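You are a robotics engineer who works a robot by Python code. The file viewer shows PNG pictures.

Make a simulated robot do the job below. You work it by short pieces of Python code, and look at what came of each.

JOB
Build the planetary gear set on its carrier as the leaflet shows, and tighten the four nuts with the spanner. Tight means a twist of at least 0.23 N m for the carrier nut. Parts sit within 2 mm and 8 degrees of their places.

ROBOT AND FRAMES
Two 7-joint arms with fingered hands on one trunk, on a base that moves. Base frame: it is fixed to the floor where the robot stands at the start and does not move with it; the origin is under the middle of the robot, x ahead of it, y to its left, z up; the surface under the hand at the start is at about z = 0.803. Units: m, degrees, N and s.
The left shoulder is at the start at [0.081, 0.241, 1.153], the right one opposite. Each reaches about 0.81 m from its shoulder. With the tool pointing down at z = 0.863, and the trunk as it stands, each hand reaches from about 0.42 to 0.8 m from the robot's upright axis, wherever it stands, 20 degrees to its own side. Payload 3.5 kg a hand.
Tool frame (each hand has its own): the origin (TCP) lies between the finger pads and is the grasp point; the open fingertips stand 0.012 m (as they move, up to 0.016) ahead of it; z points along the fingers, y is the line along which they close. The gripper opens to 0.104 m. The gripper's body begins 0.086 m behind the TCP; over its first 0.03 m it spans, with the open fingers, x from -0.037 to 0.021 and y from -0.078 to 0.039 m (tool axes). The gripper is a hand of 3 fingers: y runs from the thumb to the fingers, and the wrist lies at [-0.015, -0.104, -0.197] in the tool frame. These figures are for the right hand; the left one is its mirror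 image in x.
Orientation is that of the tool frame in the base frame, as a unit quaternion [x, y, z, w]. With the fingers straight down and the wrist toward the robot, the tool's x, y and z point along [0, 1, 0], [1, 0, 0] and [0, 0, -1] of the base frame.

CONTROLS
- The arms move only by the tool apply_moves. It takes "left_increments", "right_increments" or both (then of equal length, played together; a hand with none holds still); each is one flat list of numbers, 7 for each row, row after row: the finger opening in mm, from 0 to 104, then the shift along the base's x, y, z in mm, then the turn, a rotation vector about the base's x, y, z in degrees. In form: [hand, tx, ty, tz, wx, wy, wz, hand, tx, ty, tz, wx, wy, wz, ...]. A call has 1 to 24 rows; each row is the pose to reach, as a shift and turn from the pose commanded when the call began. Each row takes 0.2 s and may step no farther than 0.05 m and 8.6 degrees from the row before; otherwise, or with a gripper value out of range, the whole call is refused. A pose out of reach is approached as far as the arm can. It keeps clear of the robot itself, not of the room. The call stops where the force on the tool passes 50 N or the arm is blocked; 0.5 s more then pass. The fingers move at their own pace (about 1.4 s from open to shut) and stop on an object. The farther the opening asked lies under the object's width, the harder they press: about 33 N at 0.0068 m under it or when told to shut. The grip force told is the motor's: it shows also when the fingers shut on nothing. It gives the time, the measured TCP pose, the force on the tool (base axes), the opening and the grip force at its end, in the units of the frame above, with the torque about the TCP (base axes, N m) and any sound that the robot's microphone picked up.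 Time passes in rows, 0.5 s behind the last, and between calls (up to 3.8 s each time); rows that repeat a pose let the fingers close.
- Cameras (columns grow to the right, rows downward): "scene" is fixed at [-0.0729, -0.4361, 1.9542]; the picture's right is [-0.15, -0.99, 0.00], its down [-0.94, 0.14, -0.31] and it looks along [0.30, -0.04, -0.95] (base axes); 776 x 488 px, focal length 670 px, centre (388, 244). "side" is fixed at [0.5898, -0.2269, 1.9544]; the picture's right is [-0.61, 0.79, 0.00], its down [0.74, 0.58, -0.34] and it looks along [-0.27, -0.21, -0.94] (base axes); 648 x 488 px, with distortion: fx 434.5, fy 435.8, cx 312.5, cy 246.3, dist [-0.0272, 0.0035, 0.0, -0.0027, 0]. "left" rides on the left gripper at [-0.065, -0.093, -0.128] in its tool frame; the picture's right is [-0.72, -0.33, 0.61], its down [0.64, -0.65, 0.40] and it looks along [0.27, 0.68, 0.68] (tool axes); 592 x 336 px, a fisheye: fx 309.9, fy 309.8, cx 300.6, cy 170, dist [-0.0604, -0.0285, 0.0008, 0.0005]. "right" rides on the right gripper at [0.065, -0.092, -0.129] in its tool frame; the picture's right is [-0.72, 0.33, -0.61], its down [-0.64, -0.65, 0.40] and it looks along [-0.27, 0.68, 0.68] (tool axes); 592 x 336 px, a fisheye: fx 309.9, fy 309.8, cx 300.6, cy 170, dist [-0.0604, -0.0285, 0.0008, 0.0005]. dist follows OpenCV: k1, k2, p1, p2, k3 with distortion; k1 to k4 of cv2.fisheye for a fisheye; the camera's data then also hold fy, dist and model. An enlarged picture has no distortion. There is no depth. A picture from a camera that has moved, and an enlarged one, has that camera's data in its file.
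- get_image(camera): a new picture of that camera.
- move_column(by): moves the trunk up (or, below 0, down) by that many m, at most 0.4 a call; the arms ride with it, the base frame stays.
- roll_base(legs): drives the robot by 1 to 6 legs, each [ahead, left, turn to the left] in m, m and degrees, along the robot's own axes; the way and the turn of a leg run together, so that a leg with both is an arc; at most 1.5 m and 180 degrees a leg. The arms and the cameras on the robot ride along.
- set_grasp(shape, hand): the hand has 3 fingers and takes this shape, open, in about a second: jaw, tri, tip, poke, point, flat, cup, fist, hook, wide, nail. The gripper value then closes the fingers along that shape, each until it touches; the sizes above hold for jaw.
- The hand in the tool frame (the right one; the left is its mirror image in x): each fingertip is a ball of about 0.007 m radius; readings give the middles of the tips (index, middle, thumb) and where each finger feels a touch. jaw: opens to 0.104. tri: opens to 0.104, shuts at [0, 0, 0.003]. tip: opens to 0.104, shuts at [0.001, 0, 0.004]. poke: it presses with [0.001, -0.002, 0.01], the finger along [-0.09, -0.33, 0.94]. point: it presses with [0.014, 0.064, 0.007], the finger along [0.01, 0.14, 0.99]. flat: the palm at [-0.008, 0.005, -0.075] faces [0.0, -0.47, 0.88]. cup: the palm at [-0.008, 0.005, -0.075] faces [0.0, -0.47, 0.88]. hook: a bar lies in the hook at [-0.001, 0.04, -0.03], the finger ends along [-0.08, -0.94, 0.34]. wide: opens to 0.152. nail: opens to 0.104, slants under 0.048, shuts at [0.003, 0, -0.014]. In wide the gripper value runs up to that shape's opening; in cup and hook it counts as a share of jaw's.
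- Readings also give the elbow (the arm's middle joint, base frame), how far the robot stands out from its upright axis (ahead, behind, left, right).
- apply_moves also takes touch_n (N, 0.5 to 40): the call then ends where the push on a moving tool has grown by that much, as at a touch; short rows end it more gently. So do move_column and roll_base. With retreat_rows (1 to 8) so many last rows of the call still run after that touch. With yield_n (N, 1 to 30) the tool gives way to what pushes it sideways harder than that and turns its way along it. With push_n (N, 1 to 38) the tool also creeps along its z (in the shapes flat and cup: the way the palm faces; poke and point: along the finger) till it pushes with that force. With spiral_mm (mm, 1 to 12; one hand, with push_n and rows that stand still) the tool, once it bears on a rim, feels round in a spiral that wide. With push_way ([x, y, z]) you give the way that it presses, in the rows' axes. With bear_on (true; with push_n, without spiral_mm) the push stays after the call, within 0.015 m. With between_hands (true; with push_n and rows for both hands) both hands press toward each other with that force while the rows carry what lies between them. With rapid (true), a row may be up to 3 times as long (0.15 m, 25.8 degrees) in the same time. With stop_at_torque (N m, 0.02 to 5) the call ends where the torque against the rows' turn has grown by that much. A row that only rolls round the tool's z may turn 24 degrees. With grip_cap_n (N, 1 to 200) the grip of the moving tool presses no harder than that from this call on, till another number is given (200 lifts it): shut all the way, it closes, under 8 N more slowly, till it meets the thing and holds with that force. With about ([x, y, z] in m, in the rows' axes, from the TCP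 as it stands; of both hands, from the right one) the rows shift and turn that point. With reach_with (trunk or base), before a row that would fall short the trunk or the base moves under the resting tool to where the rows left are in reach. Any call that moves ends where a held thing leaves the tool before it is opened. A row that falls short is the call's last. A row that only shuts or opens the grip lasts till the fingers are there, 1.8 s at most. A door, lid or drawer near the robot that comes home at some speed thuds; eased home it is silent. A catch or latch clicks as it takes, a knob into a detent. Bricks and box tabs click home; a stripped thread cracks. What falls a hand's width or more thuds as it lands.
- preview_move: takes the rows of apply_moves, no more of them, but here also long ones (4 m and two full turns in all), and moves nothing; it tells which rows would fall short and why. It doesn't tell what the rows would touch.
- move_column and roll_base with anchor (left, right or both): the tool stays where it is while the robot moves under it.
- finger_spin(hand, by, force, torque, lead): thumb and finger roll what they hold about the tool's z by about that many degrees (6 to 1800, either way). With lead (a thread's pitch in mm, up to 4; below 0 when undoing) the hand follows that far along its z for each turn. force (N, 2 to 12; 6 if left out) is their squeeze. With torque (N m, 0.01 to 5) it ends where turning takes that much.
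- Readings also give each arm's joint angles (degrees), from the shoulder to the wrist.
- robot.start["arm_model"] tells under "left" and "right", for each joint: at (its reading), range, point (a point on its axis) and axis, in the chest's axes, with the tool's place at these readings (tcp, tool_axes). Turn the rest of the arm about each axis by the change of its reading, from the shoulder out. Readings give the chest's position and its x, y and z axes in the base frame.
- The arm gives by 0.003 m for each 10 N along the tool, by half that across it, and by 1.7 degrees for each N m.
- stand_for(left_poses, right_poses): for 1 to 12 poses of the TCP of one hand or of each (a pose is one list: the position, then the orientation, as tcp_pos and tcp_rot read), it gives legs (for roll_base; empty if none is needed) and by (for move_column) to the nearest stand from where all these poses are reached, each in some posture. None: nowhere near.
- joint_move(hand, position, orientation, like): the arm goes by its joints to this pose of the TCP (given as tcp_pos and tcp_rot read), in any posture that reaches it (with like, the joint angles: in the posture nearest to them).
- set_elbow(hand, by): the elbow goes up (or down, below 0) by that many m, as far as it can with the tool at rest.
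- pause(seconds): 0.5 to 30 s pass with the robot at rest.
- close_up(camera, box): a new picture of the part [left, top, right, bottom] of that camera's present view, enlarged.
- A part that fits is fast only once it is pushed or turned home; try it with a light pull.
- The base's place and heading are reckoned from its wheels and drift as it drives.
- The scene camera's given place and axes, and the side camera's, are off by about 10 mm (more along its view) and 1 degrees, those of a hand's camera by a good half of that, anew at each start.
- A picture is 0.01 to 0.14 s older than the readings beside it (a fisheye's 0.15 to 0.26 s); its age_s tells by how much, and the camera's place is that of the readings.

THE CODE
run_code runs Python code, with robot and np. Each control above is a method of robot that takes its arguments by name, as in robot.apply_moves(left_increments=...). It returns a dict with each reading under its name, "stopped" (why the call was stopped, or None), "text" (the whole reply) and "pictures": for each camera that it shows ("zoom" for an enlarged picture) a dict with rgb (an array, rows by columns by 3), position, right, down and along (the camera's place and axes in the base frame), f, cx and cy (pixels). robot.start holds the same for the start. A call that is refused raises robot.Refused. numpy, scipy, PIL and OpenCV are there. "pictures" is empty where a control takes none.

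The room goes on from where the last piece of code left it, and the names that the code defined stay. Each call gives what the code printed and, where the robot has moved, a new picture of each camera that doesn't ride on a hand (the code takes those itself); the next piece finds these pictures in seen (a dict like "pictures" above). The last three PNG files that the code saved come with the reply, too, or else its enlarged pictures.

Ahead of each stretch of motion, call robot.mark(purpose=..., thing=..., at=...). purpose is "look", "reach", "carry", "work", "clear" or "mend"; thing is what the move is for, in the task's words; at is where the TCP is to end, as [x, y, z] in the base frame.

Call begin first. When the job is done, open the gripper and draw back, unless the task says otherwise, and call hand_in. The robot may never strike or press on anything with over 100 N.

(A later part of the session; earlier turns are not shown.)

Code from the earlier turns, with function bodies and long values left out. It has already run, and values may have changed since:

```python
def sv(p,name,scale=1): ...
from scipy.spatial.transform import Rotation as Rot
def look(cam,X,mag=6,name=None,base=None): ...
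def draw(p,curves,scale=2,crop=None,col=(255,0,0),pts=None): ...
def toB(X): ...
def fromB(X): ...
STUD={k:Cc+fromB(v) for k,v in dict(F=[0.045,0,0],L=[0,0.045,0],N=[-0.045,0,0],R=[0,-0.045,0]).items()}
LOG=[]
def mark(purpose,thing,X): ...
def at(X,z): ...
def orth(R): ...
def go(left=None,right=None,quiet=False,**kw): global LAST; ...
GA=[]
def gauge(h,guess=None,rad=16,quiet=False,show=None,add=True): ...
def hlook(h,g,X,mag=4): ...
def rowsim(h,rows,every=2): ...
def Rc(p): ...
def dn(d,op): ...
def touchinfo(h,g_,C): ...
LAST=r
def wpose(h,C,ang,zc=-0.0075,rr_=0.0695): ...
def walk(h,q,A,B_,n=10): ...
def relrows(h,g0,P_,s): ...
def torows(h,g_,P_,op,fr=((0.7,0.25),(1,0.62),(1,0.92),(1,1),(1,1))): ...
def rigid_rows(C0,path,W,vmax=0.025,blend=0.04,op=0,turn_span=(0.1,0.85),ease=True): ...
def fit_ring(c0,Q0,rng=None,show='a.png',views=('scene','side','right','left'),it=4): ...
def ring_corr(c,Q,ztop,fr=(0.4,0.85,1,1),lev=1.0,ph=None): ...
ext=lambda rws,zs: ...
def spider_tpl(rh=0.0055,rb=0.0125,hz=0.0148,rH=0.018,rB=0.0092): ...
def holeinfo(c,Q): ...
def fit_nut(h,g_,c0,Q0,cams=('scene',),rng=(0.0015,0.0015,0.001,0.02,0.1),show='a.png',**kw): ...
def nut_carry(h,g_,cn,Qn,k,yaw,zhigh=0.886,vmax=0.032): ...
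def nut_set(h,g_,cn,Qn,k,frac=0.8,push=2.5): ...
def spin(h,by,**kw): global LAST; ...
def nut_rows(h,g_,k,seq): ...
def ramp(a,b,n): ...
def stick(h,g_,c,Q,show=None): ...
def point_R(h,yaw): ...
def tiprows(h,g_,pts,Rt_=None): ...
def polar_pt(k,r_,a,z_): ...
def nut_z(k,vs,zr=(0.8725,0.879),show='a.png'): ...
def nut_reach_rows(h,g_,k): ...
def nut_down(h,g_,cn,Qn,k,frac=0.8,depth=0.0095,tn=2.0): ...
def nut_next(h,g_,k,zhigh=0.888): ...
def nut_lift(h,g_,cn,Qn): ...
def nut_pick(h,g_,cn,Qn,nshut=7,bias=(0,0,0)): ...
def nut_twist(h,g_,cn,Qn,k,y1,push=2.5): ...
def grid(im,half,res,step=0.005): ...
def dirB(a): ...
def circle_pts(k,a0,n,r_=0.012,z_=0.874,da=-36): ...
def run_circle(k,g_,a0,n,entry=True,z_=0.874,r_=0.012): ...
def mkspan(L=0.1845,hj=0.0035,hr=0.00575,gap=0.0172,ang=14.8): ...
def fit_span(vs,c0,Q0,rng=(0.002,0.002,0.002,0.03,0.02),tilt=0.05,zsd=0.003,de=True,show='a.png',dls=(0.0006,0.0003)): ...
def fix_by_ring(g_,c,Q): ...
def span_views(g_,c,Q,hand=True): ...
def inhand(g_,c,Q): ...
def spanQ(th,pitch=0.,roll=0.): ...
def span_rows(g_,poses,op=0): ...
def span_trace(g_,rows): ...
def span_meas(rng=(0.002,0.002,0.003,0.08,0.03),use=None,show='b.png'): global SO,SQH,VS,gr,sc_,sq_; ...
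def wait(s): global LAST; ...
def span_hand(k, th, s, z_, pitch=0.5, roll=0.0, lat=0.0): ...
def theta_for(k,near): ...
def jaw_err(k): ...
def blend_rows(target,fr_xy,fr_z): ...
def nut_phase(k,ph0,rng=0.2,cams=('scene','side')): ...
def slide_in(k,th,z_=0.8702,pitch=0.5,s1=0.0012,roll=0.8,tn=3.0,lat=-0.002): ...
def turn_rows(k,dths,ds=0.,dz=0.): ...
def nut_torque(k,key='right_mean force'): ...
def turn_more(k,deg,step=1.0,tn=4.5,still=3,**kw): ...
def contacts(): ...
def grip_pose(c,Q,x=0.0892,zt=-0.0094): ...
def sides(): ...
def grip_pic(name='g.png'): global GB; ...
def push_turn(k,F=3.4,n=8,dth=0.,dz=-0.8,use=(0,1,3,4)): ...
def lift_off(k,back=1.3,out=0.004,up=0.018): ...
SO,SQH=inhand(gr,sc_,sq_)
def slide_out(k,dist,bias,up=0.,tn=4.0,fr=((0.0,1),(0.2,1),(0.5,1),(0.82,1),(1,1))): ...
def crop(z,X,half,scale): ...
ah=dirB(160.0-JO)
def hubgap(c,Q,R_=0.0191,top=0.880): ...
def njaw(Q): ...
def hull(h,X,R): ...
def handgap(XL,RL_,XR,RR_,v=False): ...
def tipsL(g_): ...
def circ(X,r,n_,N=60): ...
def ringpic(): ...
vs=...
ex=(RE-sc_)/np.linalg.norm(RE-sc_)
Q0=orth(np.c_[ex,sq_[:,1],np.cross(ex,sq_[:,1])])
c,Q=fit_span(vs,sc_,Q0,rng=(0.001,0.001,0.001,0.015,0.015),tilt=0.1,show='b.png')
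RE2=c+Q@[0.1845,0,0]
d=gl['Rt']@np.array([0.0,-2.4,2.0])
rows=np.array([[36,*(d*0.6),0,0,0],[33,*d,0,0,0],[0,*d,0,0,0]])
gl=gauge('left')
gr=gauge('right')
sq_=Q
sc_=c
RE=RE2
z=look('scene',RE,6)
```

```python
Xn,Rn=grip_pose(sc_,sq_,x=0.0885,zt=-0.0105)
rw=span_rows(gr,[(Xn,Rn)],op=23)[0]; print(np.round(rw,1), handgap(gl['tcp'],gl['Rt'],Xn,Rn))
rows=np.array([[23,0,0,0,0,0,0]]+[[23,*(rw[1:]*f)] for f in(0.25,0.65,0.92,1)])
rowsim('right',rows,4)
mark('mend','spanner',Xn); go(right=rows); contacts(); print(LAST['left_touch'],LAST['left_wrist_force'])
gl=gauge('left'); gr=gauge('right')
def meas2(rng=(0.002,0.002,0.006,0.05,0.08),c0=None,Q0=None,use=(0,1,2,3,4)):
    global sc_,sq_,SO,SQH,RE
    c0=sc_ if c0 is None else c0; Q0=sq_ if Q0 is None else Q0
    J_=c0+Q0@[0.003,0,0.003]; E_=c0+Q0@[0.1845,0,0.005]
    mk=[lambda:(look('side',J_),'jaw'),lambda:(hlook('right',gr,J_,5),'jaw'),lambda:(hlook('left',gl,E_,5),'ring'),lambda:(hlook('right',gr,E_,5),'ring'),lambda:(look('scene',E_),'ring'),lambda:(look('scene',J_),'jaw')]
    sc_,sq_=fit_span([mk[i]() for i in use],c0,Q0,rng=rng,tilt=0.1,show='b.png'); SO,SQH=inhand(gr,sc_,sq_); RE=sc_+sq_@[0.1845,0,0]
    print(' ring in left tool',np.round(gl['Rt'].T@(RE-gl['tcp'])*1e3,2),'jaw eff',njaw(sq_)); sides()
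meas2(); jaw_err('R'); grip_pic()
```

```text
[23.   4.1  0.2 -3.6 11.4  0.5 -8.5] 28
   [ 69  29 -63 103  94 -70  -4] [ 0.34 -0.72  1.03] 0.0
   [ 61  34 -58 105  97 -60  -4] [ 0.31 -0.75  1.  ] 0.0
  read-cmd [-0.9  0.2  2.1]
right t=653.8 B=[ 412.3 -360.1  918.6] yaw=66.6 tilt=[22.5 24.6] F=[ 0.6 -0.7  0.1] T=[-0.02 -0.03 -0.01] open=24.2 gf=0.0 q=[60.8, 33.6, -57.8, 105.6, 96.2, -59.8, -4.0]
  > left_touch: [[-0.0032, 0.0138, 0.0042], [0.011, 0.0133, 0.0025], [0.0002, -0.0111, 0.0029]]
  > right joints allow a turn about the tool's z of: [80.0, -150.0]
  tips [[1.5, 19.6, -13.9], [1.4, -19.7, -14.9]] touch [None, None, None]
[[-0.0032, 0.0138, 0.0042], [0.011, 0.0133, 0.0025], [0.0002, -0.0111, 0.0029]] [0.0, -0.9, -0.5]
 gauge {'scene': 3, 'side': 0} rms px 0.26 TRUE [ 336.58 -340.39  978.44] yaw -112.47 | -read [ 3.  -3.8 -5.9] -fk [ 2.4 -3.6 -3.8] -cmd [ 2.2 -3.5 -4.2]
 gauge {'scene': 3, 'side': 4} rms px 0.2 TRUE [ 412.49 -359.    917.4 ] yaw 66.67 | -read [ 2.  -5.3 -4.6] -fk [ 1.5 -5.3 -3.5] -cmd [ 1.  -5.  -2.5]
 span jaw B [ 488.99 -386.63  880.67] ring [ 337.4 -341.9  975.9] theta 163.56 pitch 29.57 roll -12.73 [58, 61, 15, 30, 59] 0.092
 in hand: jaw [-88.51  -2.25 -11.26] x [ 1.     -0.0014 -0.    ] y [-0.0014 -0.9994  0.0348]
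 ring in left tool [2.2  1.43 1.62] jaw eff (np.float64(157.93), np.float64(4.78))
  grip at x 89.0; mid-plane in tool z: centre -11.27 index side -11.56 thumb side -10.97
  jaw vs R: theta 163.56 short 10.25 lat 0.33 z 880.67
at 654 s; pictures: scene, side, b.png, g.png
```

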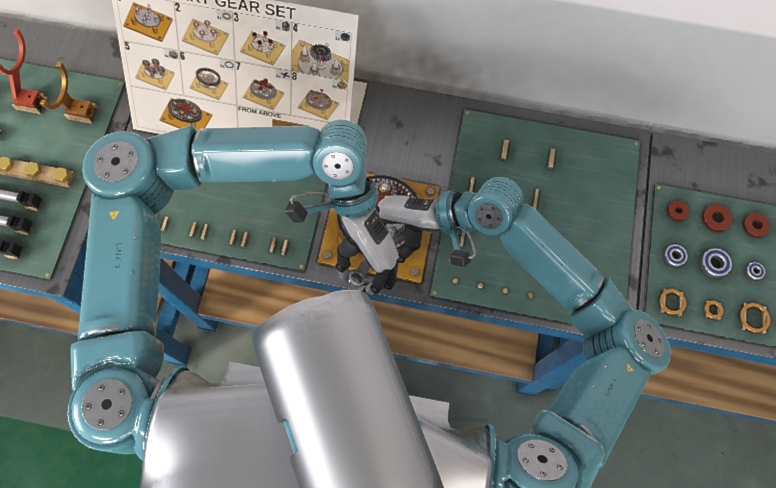

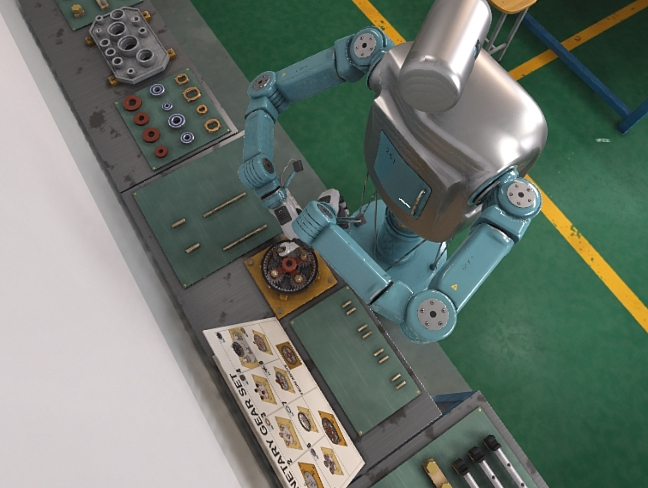

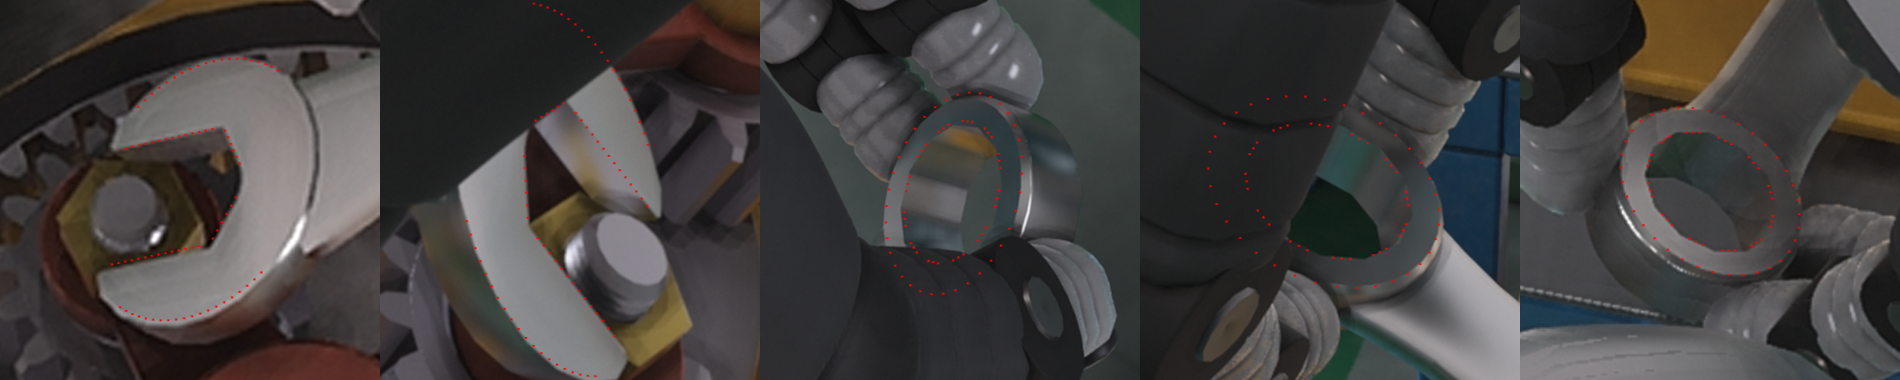

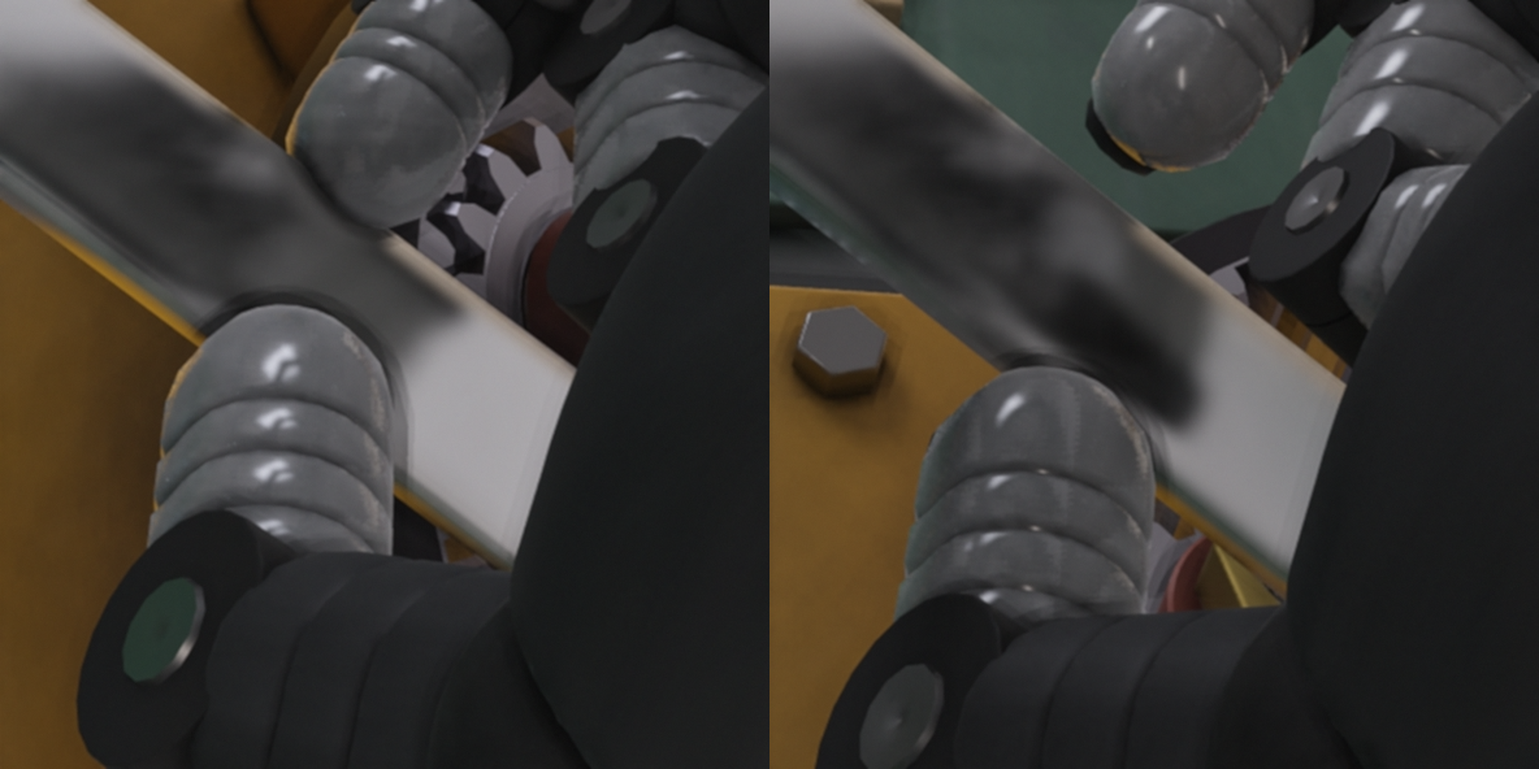

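```python
for r in LOG[-4:]:
    print(r['clock'],'F sp',np.round(sq_.T@np.array(r['left_wrist_force']),1),'T sp',np.round(sq_.T@np.array(r['left_ft_torque']),2),r['left_finger_force'],r['left_opening'],np.round(np.array(r['left_fingertips'])*1e3,1).tolist())
zh=hlook('right',gr,at(STUD['R'],0.875),6); sv(crop(zh,at(STUD['R'],0.874),130,4),'c.png')
z2=look('side',at(STUD['R'],0.875),6); sv(crop(z2,at(STUD['R'],0.875)-0.004*ah,65,7),'a.png')
zl=hlook('left',gl,at(STUD['R'],0.875),6); sv(zl,'b.png',1.5)
```

```text
647.4 F sp [ 0.1  0.3 -0.9] T sp [ 0.01 -0.02  0.01] 0.1 0.0458 [[-5.8, 30.4, 4.2], [10.9, 29.8, 4.0], [0.5, -30.8, 2.8]]
649.5 F sp [-0.4 -0.5  0.1] T sp [-0.01  0.03  0.01] 0.0 0.0404 [[-5.2, 27.4, 4.1], [10.8, 27.0, 3.7], [0.5, -27.6, 3.3]]
651.5 F sp [ 0.5 -0.1 -0.4] T sp [-0.02 -0.02 -0.02] 6.9 0.0219 [[-6.1, 17.1, 4.2], [10.7, 18.4, 4.9], [0.3, -16.2, 3.1]]
653.8 F sp [-0.7  0.7  0. ] T sp [ 0.02 -0.02 -0.04] 7.0 0.0203 [[-6.1, 17.1, 4.2], [10.7, 18.4, 4.9], [0.3, -16.2, 3.1]]
at 654 s; pictures: c.png, a.png, b.png
```

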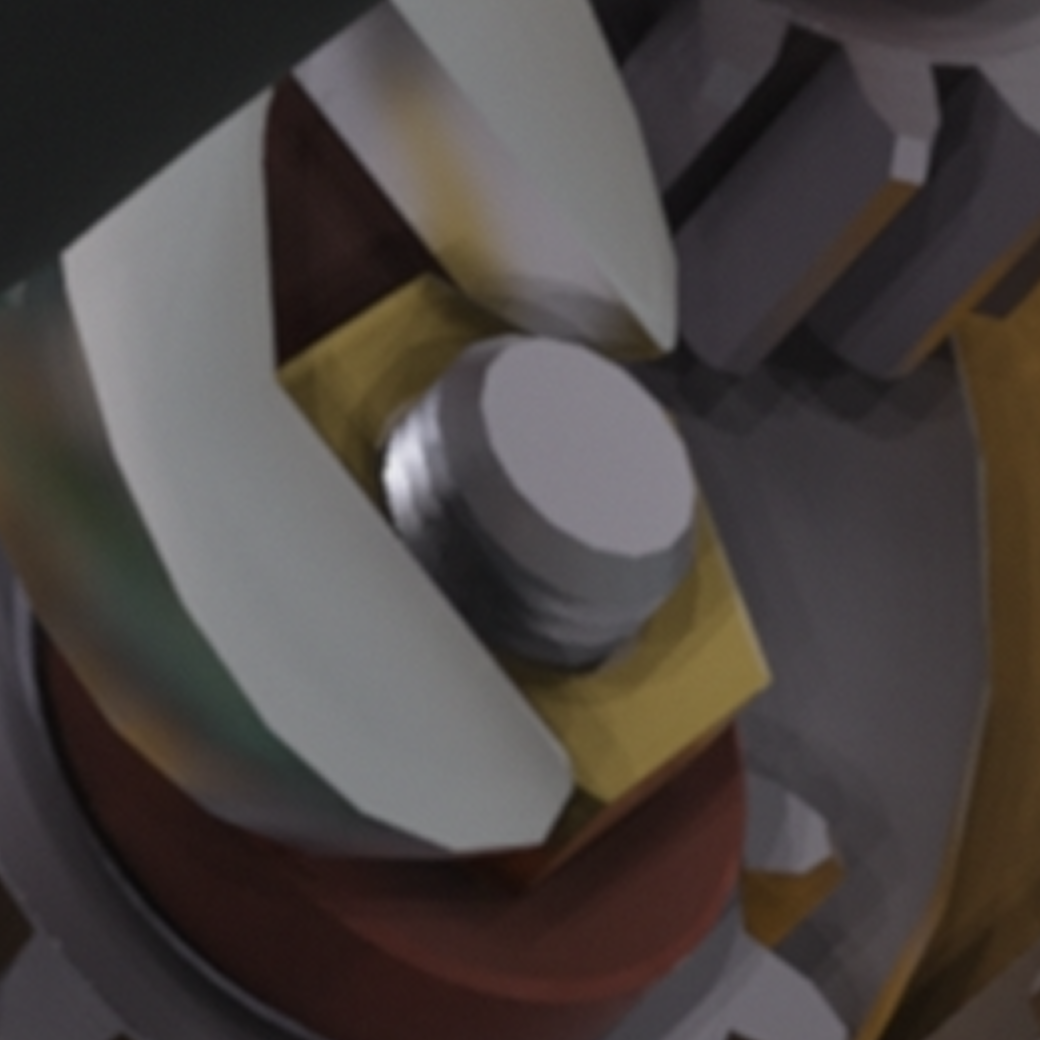

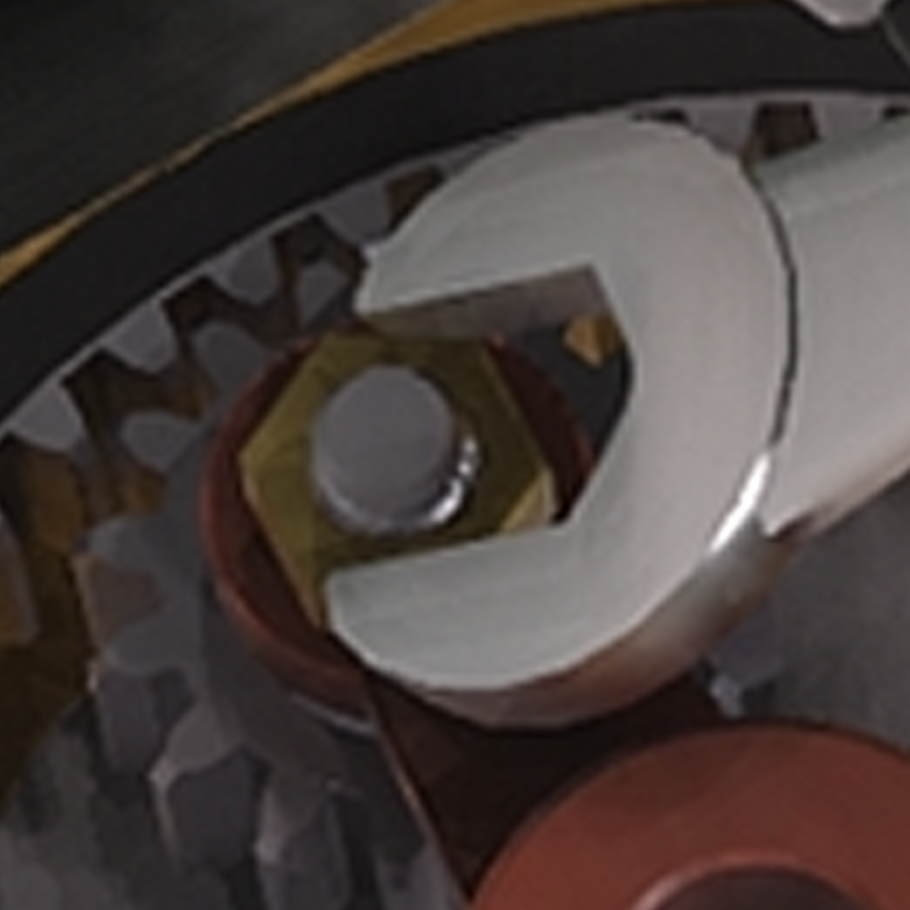

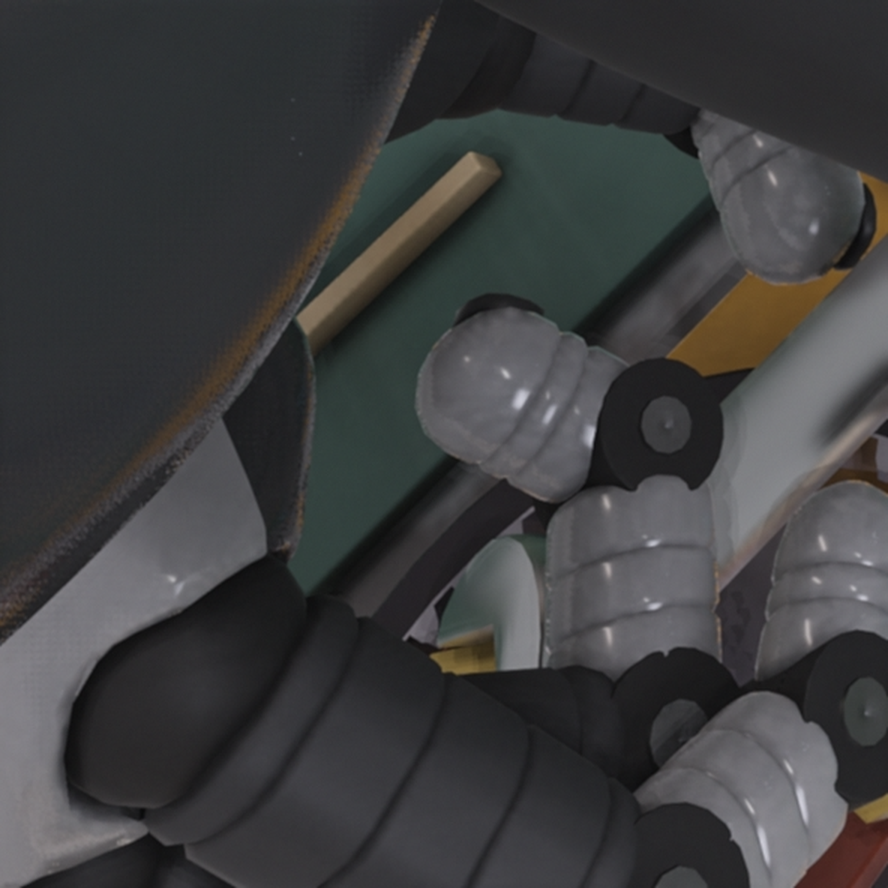

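```python
J_=sc_+sq_@[0.003,0,0.003]; E_=sc_+sq_@[0.1845,0,0.005]
for i in range(2):
    vs=[(hlook('right',gr,J_,5),'jaw'),(hlook('right',gr,E_,5),'ring')]
    c,Q=fit_span(vs,sc_,sq_,rng=(0.001,0.001,0.001,0.01,0.02),tilt=0.1,zsd=0.005,show='b.png'); o,Qh=inhand(gr,c,Q); print('  pinch',np.round((o+Qh@[0.089,0,0])*1e3,2),njaw(Q))
for i in range(2):
    gr=gauge('right')
    vs=[(look('side',J_),'jaw'),(look('scene',E_),'ring'),(hlook('left',gl,E_,5),'ring'),(hlook('right',gr,J_,5),'jaw')]
    c,Q=fit_span(vs,sc_,sq_,rng=(0.001,0.001,0.001,0.01,0.02),tilt=0.1,zsd=0.005,show='a.png'); o,Qh=inhand(gr,c,Q); print('  pinch',np.round((o+Qh@[0.089,0,0])*1e3,2),njaw(Q))
Xm=sc_+sq_@[0.089,0,0]; zl=hlook('left',gl,Xm,6)
tr=np.array(LAST['right_fingertips'])@gr['Rt'].T+gr['tcp']; xs=np.linspace(0.06,0.12,30)
cs=[circ(t,0.007,t-zl['position']) for t in tr]+[sc_+np.c_[xs,0*xs+y_,0*xs]@sq_.T for y_ in(-0.0085,0.0085)]
sv(draw(zl,cs,1.6),'c.png')
```

```text
span jaw B [ 489.   -386.82  880.71] ring [ 337.6 -341.5  975.9] theta 163.32 pitch 29.54 roll -12.83 [63, 38] 0.064
 in hand: jaw [-88.53  -2.4  -11.37] x [1.     0.0019 0.0013] y [ 0.0018 -0.9992  0.0388]
  pinch [  0.47  -2.23 -11.26] (np.float64(157.63), np.float64(4.88))
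 span jaw B [ 489.   -386.81  880.69] ring [ 337.6 -341.7  976. ] theta 163.41 pitch 29.60 roll -12.85 [63, 37] 0.056
 in hand: jaw [-88.55  -2.4  -11.35] x [ 1.      0.0008 -0.    ] y [ 0.0008 -0.9993  0.0386]
  pinch [  0.45  -2.32 -11.35] (np.float64(157.7), np.float64(4.88))
 gauge {'scene': 4, 'side': 4} rms px 0.25 TRUE [ 412.39 -359.01  917.41] yaw 66.7 | -read [ 1.9 -5.3 -4.6] -fk [ 1.4 -5.3 -3.5] -cmd [ 0.9 -5.  -2.5]
 span jaw B [ 489.17 -386.68  879.79] ring [ 337.5 -342.1  975. ] theta 163.61 pitch 29.56 roll -11.41 [70, 62, 28, 51] 0.136
 in hand: jaw [-89.2   -2.38 -10.72] x [ 1.     -0.0017  0.0007] y [-0.0017 -1.      0.0068]
  pinch [ -0.2   -2.54 -10.66] (np.float64(158.84), np.float64(3.5))
 gauge {'scene': 4, 'side': 4} rms px 0.24 TRUE [ 412.32 -358.97  917.54] yaw 66.69 | -read [ 1.8 -5.2 -4.5] -fk [ 1.4 -5.2 -3.3] -cmd [ 0.9 -5.  -2.4]
 span jaw B [ 489.24 -386.38  880.07] ring [ 337.5 -341.9  975.2] theta 163.67 pitch 29.54 roll -12.44 [67, 62, 23, 58] 0.115
 in hand: jaw [-89.17  -2.06 -10.79] x [ 1.     -0.0028  0.0008] y [-0.0028 -0.9996  0.0277]
  pinch [ -0.17  -2.31 -10.72] (np.float64(158.23), np.float64(4.51))
at 654 s; pictures: b.png, a.png, c.png
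```

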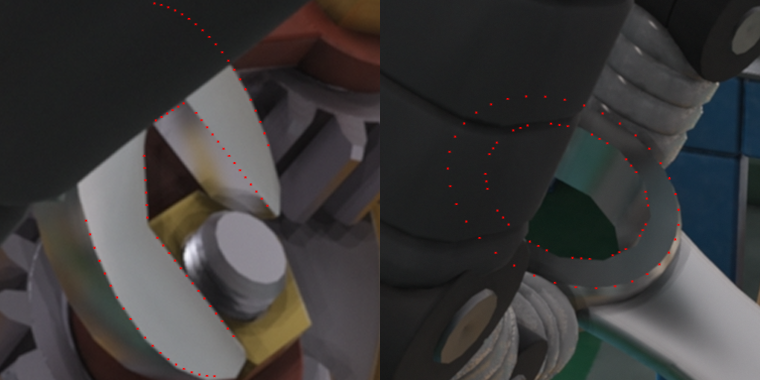

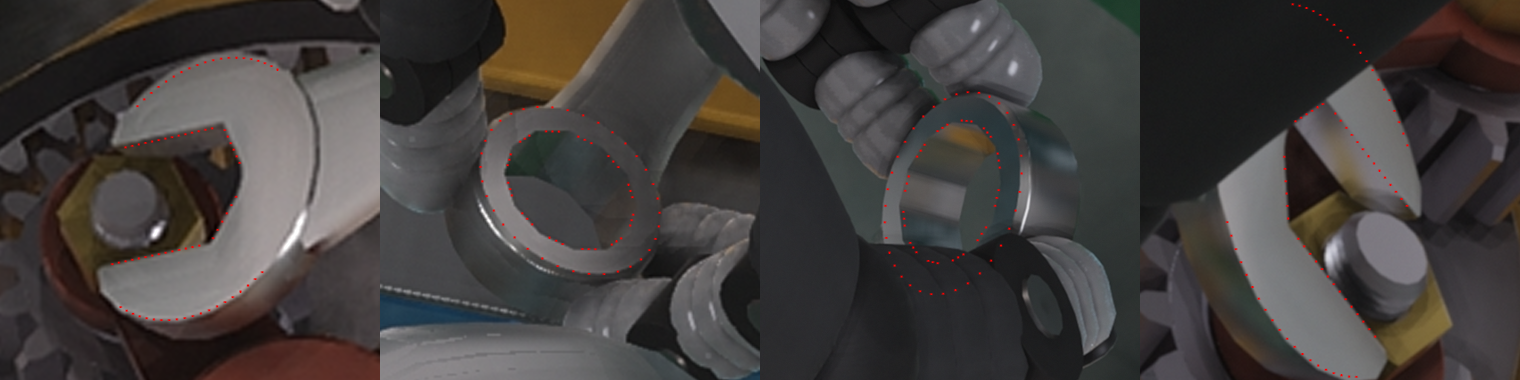

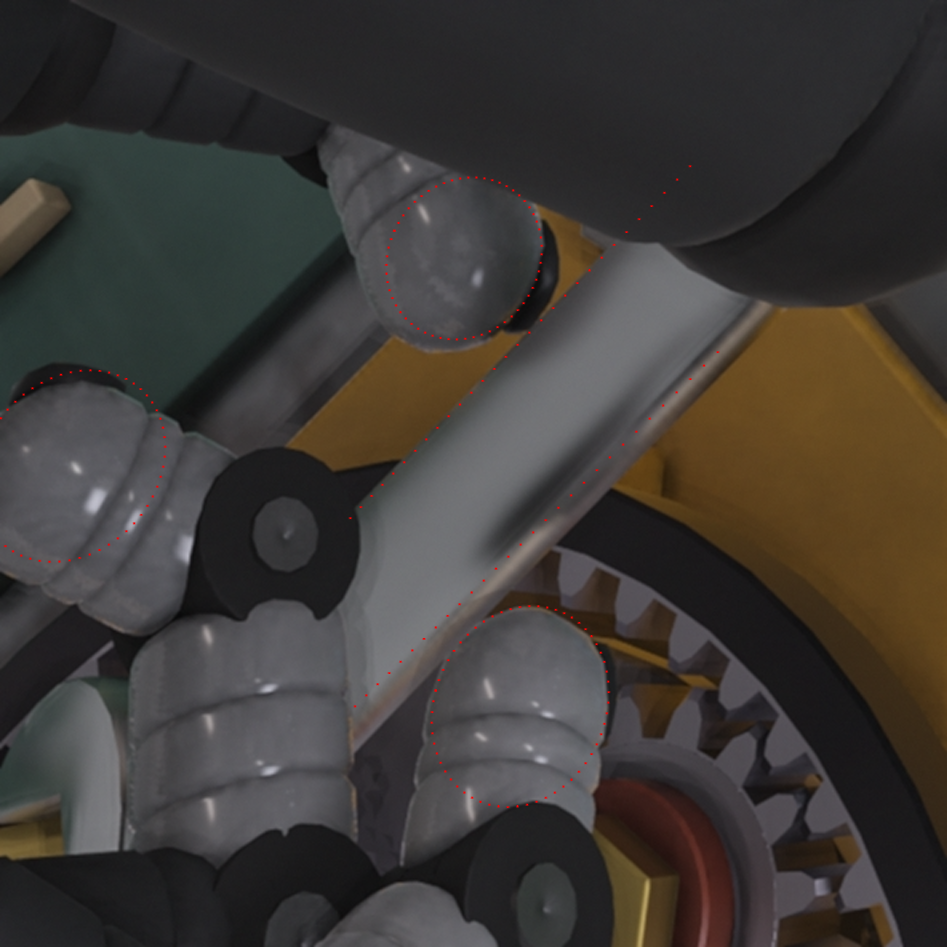

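```python
Q=Rot.from_rotvec(np.radians(-1.0)*gr['Rt'][:,0]*-1).as_matrix()
print('index side change (deg up)',np.degrees((Q@gr['Rt'][:,1]-gr['Rt'][:,1])@sq_[:,2]))
sg=1 if (Q@gr['Rt'][:,1]-gr['Rt'][:,1])@sq_[:,2]>0 else -1
w=sg*1.0*gr['Rt'][:,0]
d=gr['Rt']@np.array([0.3,-1.2,-0.9])
rows=np.array([[19,*d,*w],[0,*d,*w]])
mark('mend','spanner',gr['tcp']+d/1e3); go(right=rows,grip_cap_n=10); contacts(); print(LAST['left_touch'],LAST['left_wrist_force'],LAST['left_finger_force'])
gl=gauge('left'); gr=gauge('right'); meas2(rng=(0.001,0.001,0.002,0.02,0.04)); grip_pic()
```

```text
index side change (deg up) -0.9990355276741176
  read-cmd [ 0.2 -0.4  1.9]
right t=655.4 B=[ 413.1 -361.8  919. ] yaw=66.1 tilt=[23.1 24.1] F=[ 1.6 -1.4 -1. ] T=[-0.02  0.02  0.01] open=12.6 gf=10.2 q=[60.3, 34.3, -57.4, 106.4, 96.0, -59.0, -3.9]
  > left_touch: [[-0.003, 0.0132, 0.0035], [0.0108, 0.0143, 0.003], [-0.0001, -0.0108, 0.0022]]
  > right_touch: [[0.0002, 0.0085, -0.0082], -, [0.0004, -0.01, -0.0078]]
  > right joints allow a turn about the tool's z of: [80.0, -150.0]
  tips [[2.7, 13.2, -13.4], [2.3, -14.4, -15.1]] touch [[0.2, 8.5, -8.2], None, [0.4, -10.0, -7.8]]
[[-0.003, 0.0132, 0.0035], [0.0108, 0.0143, 0.003], [-0.0001, -0.0108, 0.0022]] [-1.2, -0.1, -0.1] 7.0
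 gauge {'scene': 3, 'side': 1} rms px 0.46 TRUE [ 334.55 -341.    983.42] yaw -112.54 | -read [ 1.2 -4.4 -0.7] -fk [ 0.8 -4.1  1.3] -cmd [ 0.2 -4.1  0.8]
 gauge {'scene': 4, 'side': 4} rms px 0.2 TRUE [ 412.62 -361.02  918.94] yaw 66.07 | -read [ 1.3 -5.3 -3.6] -fk [ 1.3 -5.4 -3.1] -cmd [ 1.5 -5.7 -1.6]
 span jaw B [ 488.91 -386.8   879.68] ring [ 337.2 -342.6  975. ] theta 163.77 pitch 29.60 roll -12.10 [62, 51, 12, 28, 59] 0.11
 in hand: jaw [-89.22  -0.8   -8.09] x [ 1.     -0.0066 -0.0052] y [-0.0066 -1.      0.0041]
 ring in left tool [6.16 1.68 6.32] jaw eff (np.float64(158.54), np.float64(4.16))
  grip at x 89.7; mid-plane in tool z: centre -8.55 index side -8.59 thumb side -8.52
at 655 s; pictures: scene, side, b.png, g.png
```

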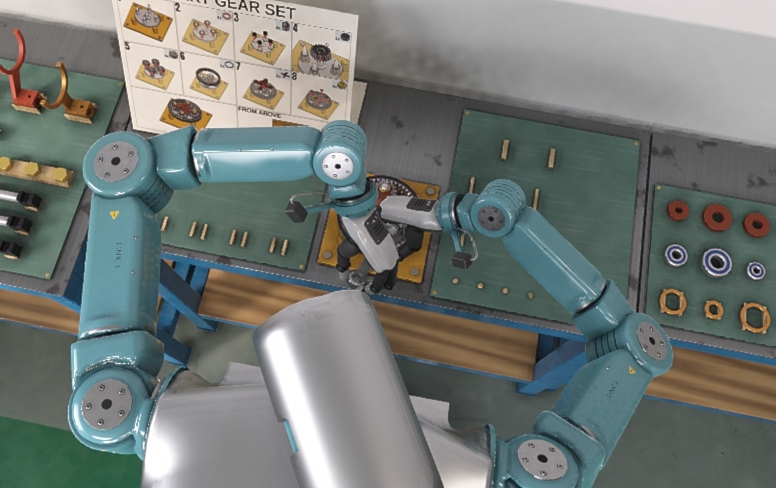

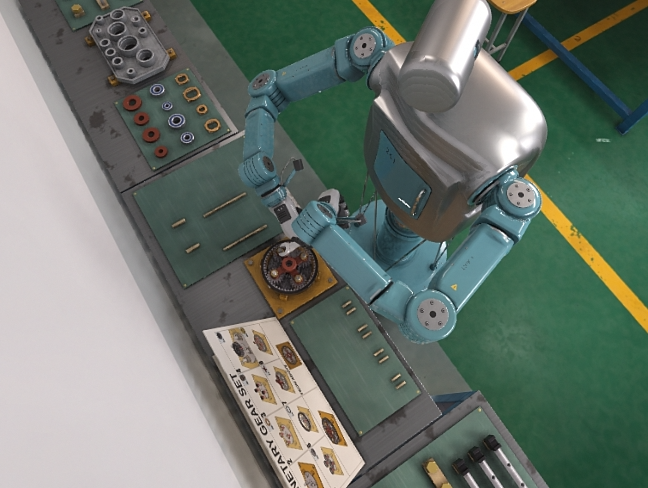

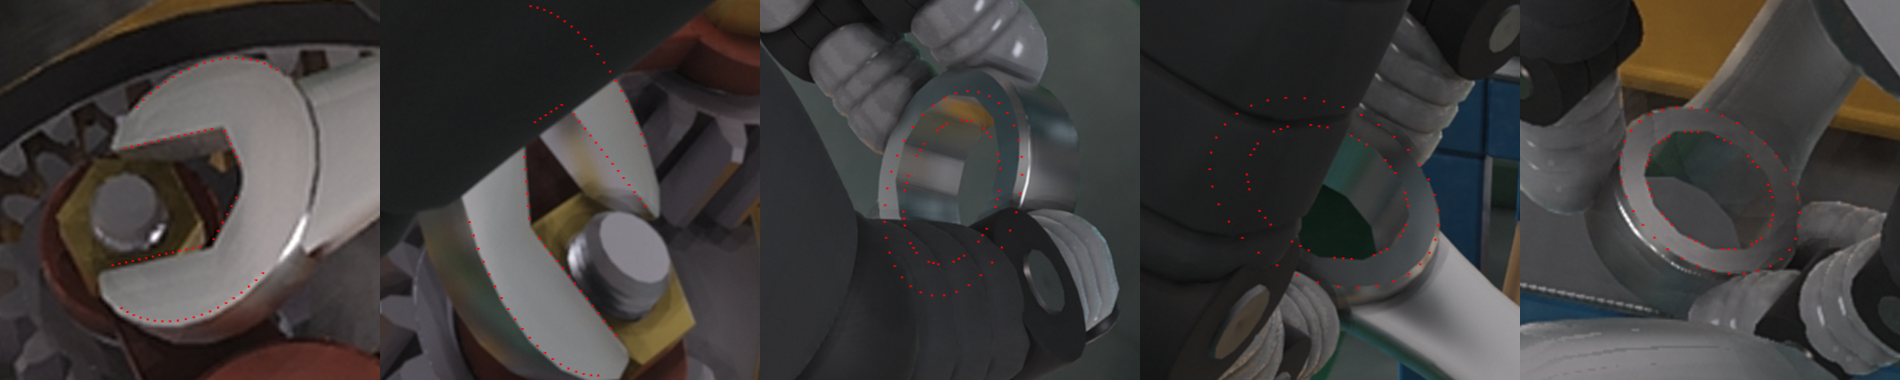

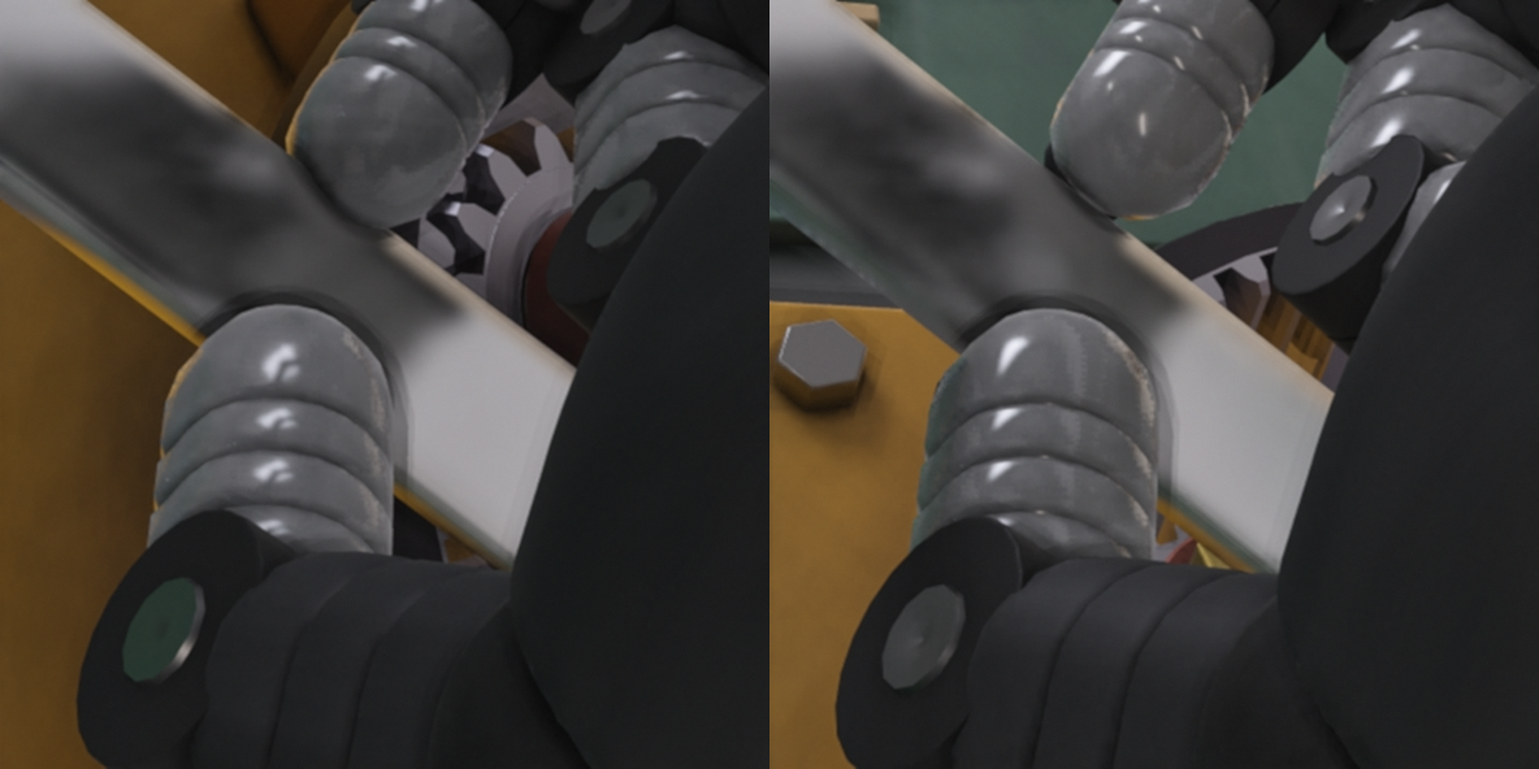

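```python
GA[:]=[g_ for g_ in GA if g_ is not gl]
gl=[g_ for g_ in GA if g_['h']=='left'][-1]; print(np.round(toB(gl['tcp'])*1e3,1))
d=gr['Rt']@np.array([-0.4,0.2,1.5])
rows=np.array([[17,0,0,0,0,0,0],[17,*d,0,0,0],[17,*d,0,0,0],[0,*d,0,0,0]])
mark('mend','spanner',gr['tcp']+d/1e3); go(right=rows,grip_cap_n=10); contacts(); print(LAST['left_touch'],LAST['left_wrist_force'],LAST['left_finger_force'])
gr=gauge('right'); meas2(rng=(0.001,0.001,0.002,0.02,0.04)); grip_pic()
```

```text
[ 451.8 -252.   883. ]
  read-cmd [ 1.1 -0.3  2.5]
right t=657.7 B=[ 413.8 -361.1  918.2] yaw=66.0 tilt=[23.2 24. ] F=[ 0.4 -1.1  0.3] T=[-0.01  0.02  0.06] open=11.3 gf=10.1 q=[60.1, 34.2, -57.4, 106.2, 96.0, -59.0, -4.2]
  > left_touch: [[-0.0033, 0.0135, 0.0044], [0.0105, 0.0136, 0.0035], [-0.0005, -0.0109, 0.0038]]
  > right_touch: [[-0.001, 0.0081, -0.0074], -, [0.0002, -0.0099, -0.0078]]
  > right joints allow a turn about the tool's z of: [80.0, -150.0]
  tips [[2.5, 13.6, -12.0], [2.6, -15.0, -14.8]] touch [[-1.0, 8.1, -7.4], None, [0.2, -9.9, -7.8]]
[[-0.0033, 0.0135, 0.0044], [0.0105, 0.0136, 0.0035], [-0.0005, -0.0109, 0.0038]] [-0.1, -0.5, 0.0] 6.7
 gauge {'scene': 3, 'side': 4} rms px 0.16 TRUE [ 412.37 -360.64  917.7 ] yaw 66.08 | -read [ 0.3 -5.6 -4. ] -fk [ 1.  -5.3 -2.8] -cmd [ 1.5 -6.  -1.5]
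 span jaw B [ 488.03 -386.01  877.09] ring [ 337.7 -342.9  975. ] theta 163.98 pitch 30.41 roll -10.68 [72, 47, 0, 28, 59] 0.124
 in hand: jaw [-89.29  -0.99  -6.63] x [ 0.9998 -0.0054 -0.0211] y [-0.0059 -0.9997 -0.0256]
 ring in left tool [-144.3   -28.54  -90.02] jaw eff (np.float64(159.56), np.float64(2.57))
  grip at x 89.8; mid-plane in tool z: centre -8.53 index side -8.31 thumb side -8.74
at 658 s; pictures: scene, side, b.png, g.png
```

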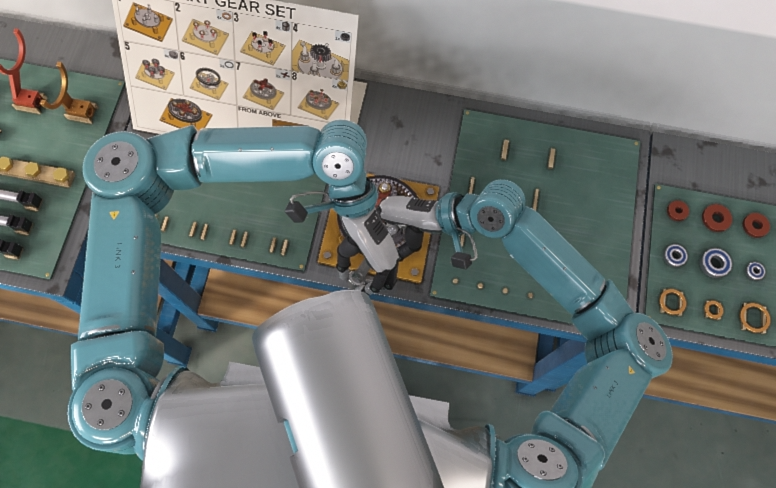

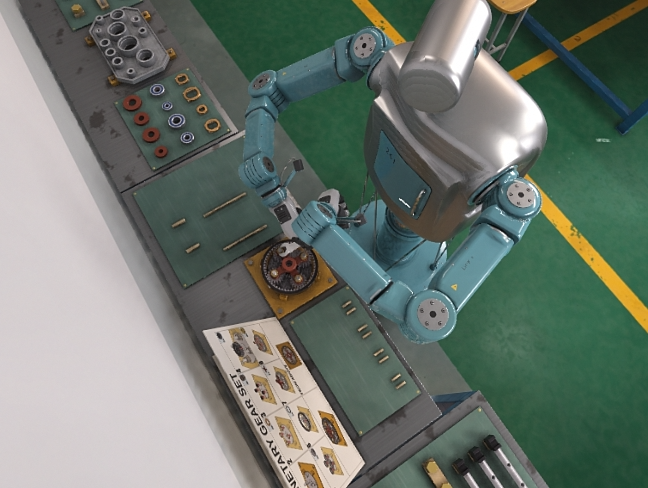

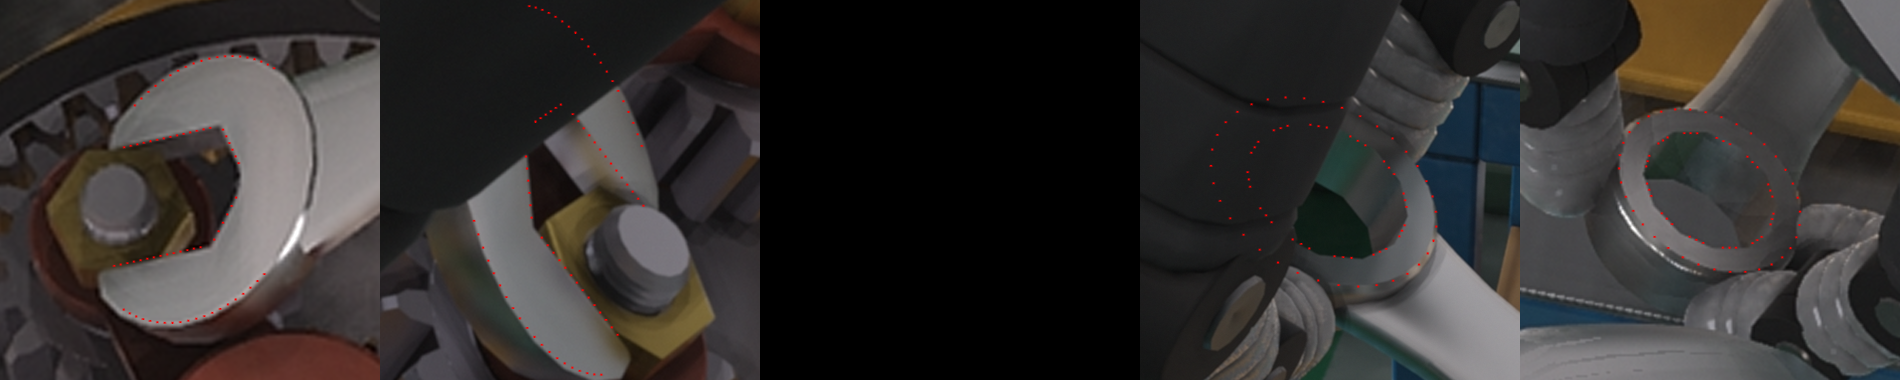

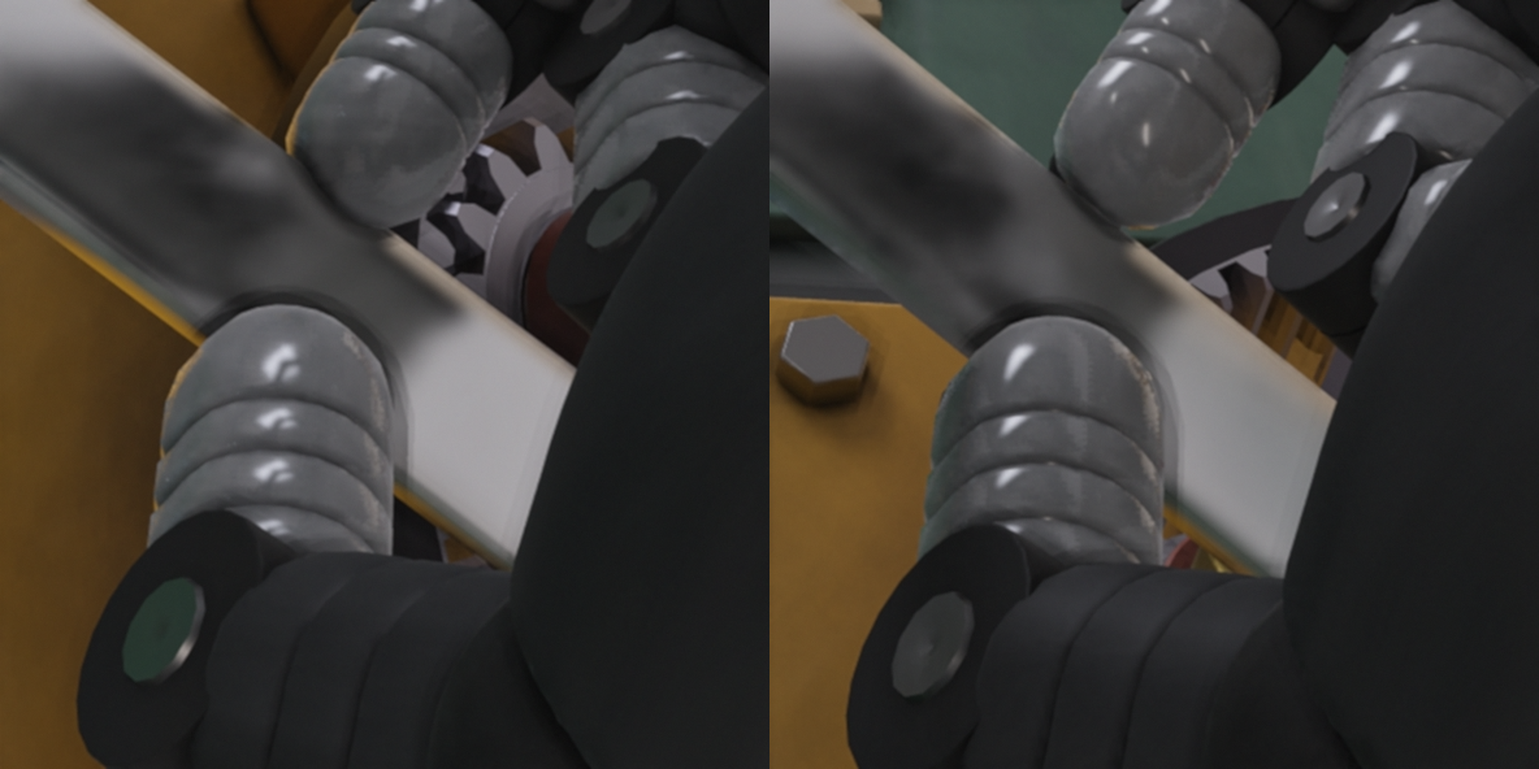

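```python
gl=gauge('left',add=False); gl['tcp']=fromB(np.array([0.3365,-0.3404,0.9787]))
d=gr['Rt']@np.array([-0.6,0.2,2.6])
rows=np.array([[19,0,0,0,0,0,0],[19,*(d*0.7),0,0,0],[19,*d,0,0,0]])
mark('mend','spanner',gr['tcp']+d/1e3); go(right=rows); contacts(); print(LAST['left_touch'],LAST['left_wrist_force'],LAST['left_finger_force'])
gr=gauge('right'); meas2(rng=(0.002,0.002,0.003,0.02,0.05)); jaw_err('R'); print(hubgap(sc_,sq_)); print('pinch',np.round((SO+SQH@[0.089,0,0])*1e3,2)); grip_pic()
```

```text
gauge {'scene': 3, 'side': 0} rms px 0.24 TRUE [ 336.3  -340.46  979.15] yaw -112.5 | -read [ 2.7 -3.9 -5. ] -fk [ 2.  -3.5 -3. ] -cmd [ 1.9 -3.6 -3.5]
  read-cmd [0.7 0.4 2.5]
right t=659.2 B=[ 412.8 -359.3  915.8] yaw=66.1 tilt=[23.2 24. ] F=[ 0.5 -0.9  0.4] T=[ 0.02 -0.06  0.01] open=19.3 gf=0.0 q=[59.9, 34.1, -57.6, 106.1, 95.7, -58.7, -4.3]
  > left_touch: [[-0.0029, 0.0133, 0.0036], [0.0109, 0.0141, 0.0024], [-0.0004, -0.0108, 0.0034]]
  > right_touch: [-, -, [0.003, -0.0104, -0.0122]]
  > right joints allow a turn about the tool's z of: [80.0, -150.0]
  tips [[2.2, 16.4, -13.0], [1.7, -16.7, -14.5]] touch [None, None, [3.0, -10.4, -12.2]]
[[-0.0029, 0.0133, 0.0036], [0.0109, 0.0141, 0.0024], [-0.0004, -0.0108, 0.0034]] [0.2, -0.1, -1.0] 7.3
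 gauge {'scene': 2, 'side': 4} rms px 0.12 TRUE [ 412.14 -359.3   915.4 ] yaw 66.05 | -read [ 1.1 -6.1 -3.8] -fk [ 0.8 -4.9 -2.7] -cmd [ 1.7 -5.6 -1.3]
 span jaw B [ 487.7  -386.14  875.57] ring [ 338.  -343.   974.4] theta 163.93 pitch 30.70 roll -9.15 [78, 38, 41, 19, 60] 0.112
 in hand: jaw [-89.17  -2.17  -7.72] x [ 0.9996 -0.0033 -0.0276] y [-0.0049 -0.9983 -0.0574]
 ring in left tool [3.78 2.44 2.67] jaw eff (np.float64(160.47), np.float64(1.02))
  grip at x 89.7; mid-plane in tool z: centre -10.19 index side -9.71 thumb side -10.68
  jaw vs R: theta 163.93 short 11.60 lat 0.16 z 875.57
1.54
pinch [ -0.21  -2.46 -10.18]
at 659 s; pictures: scene, side, b.png, g.png
```

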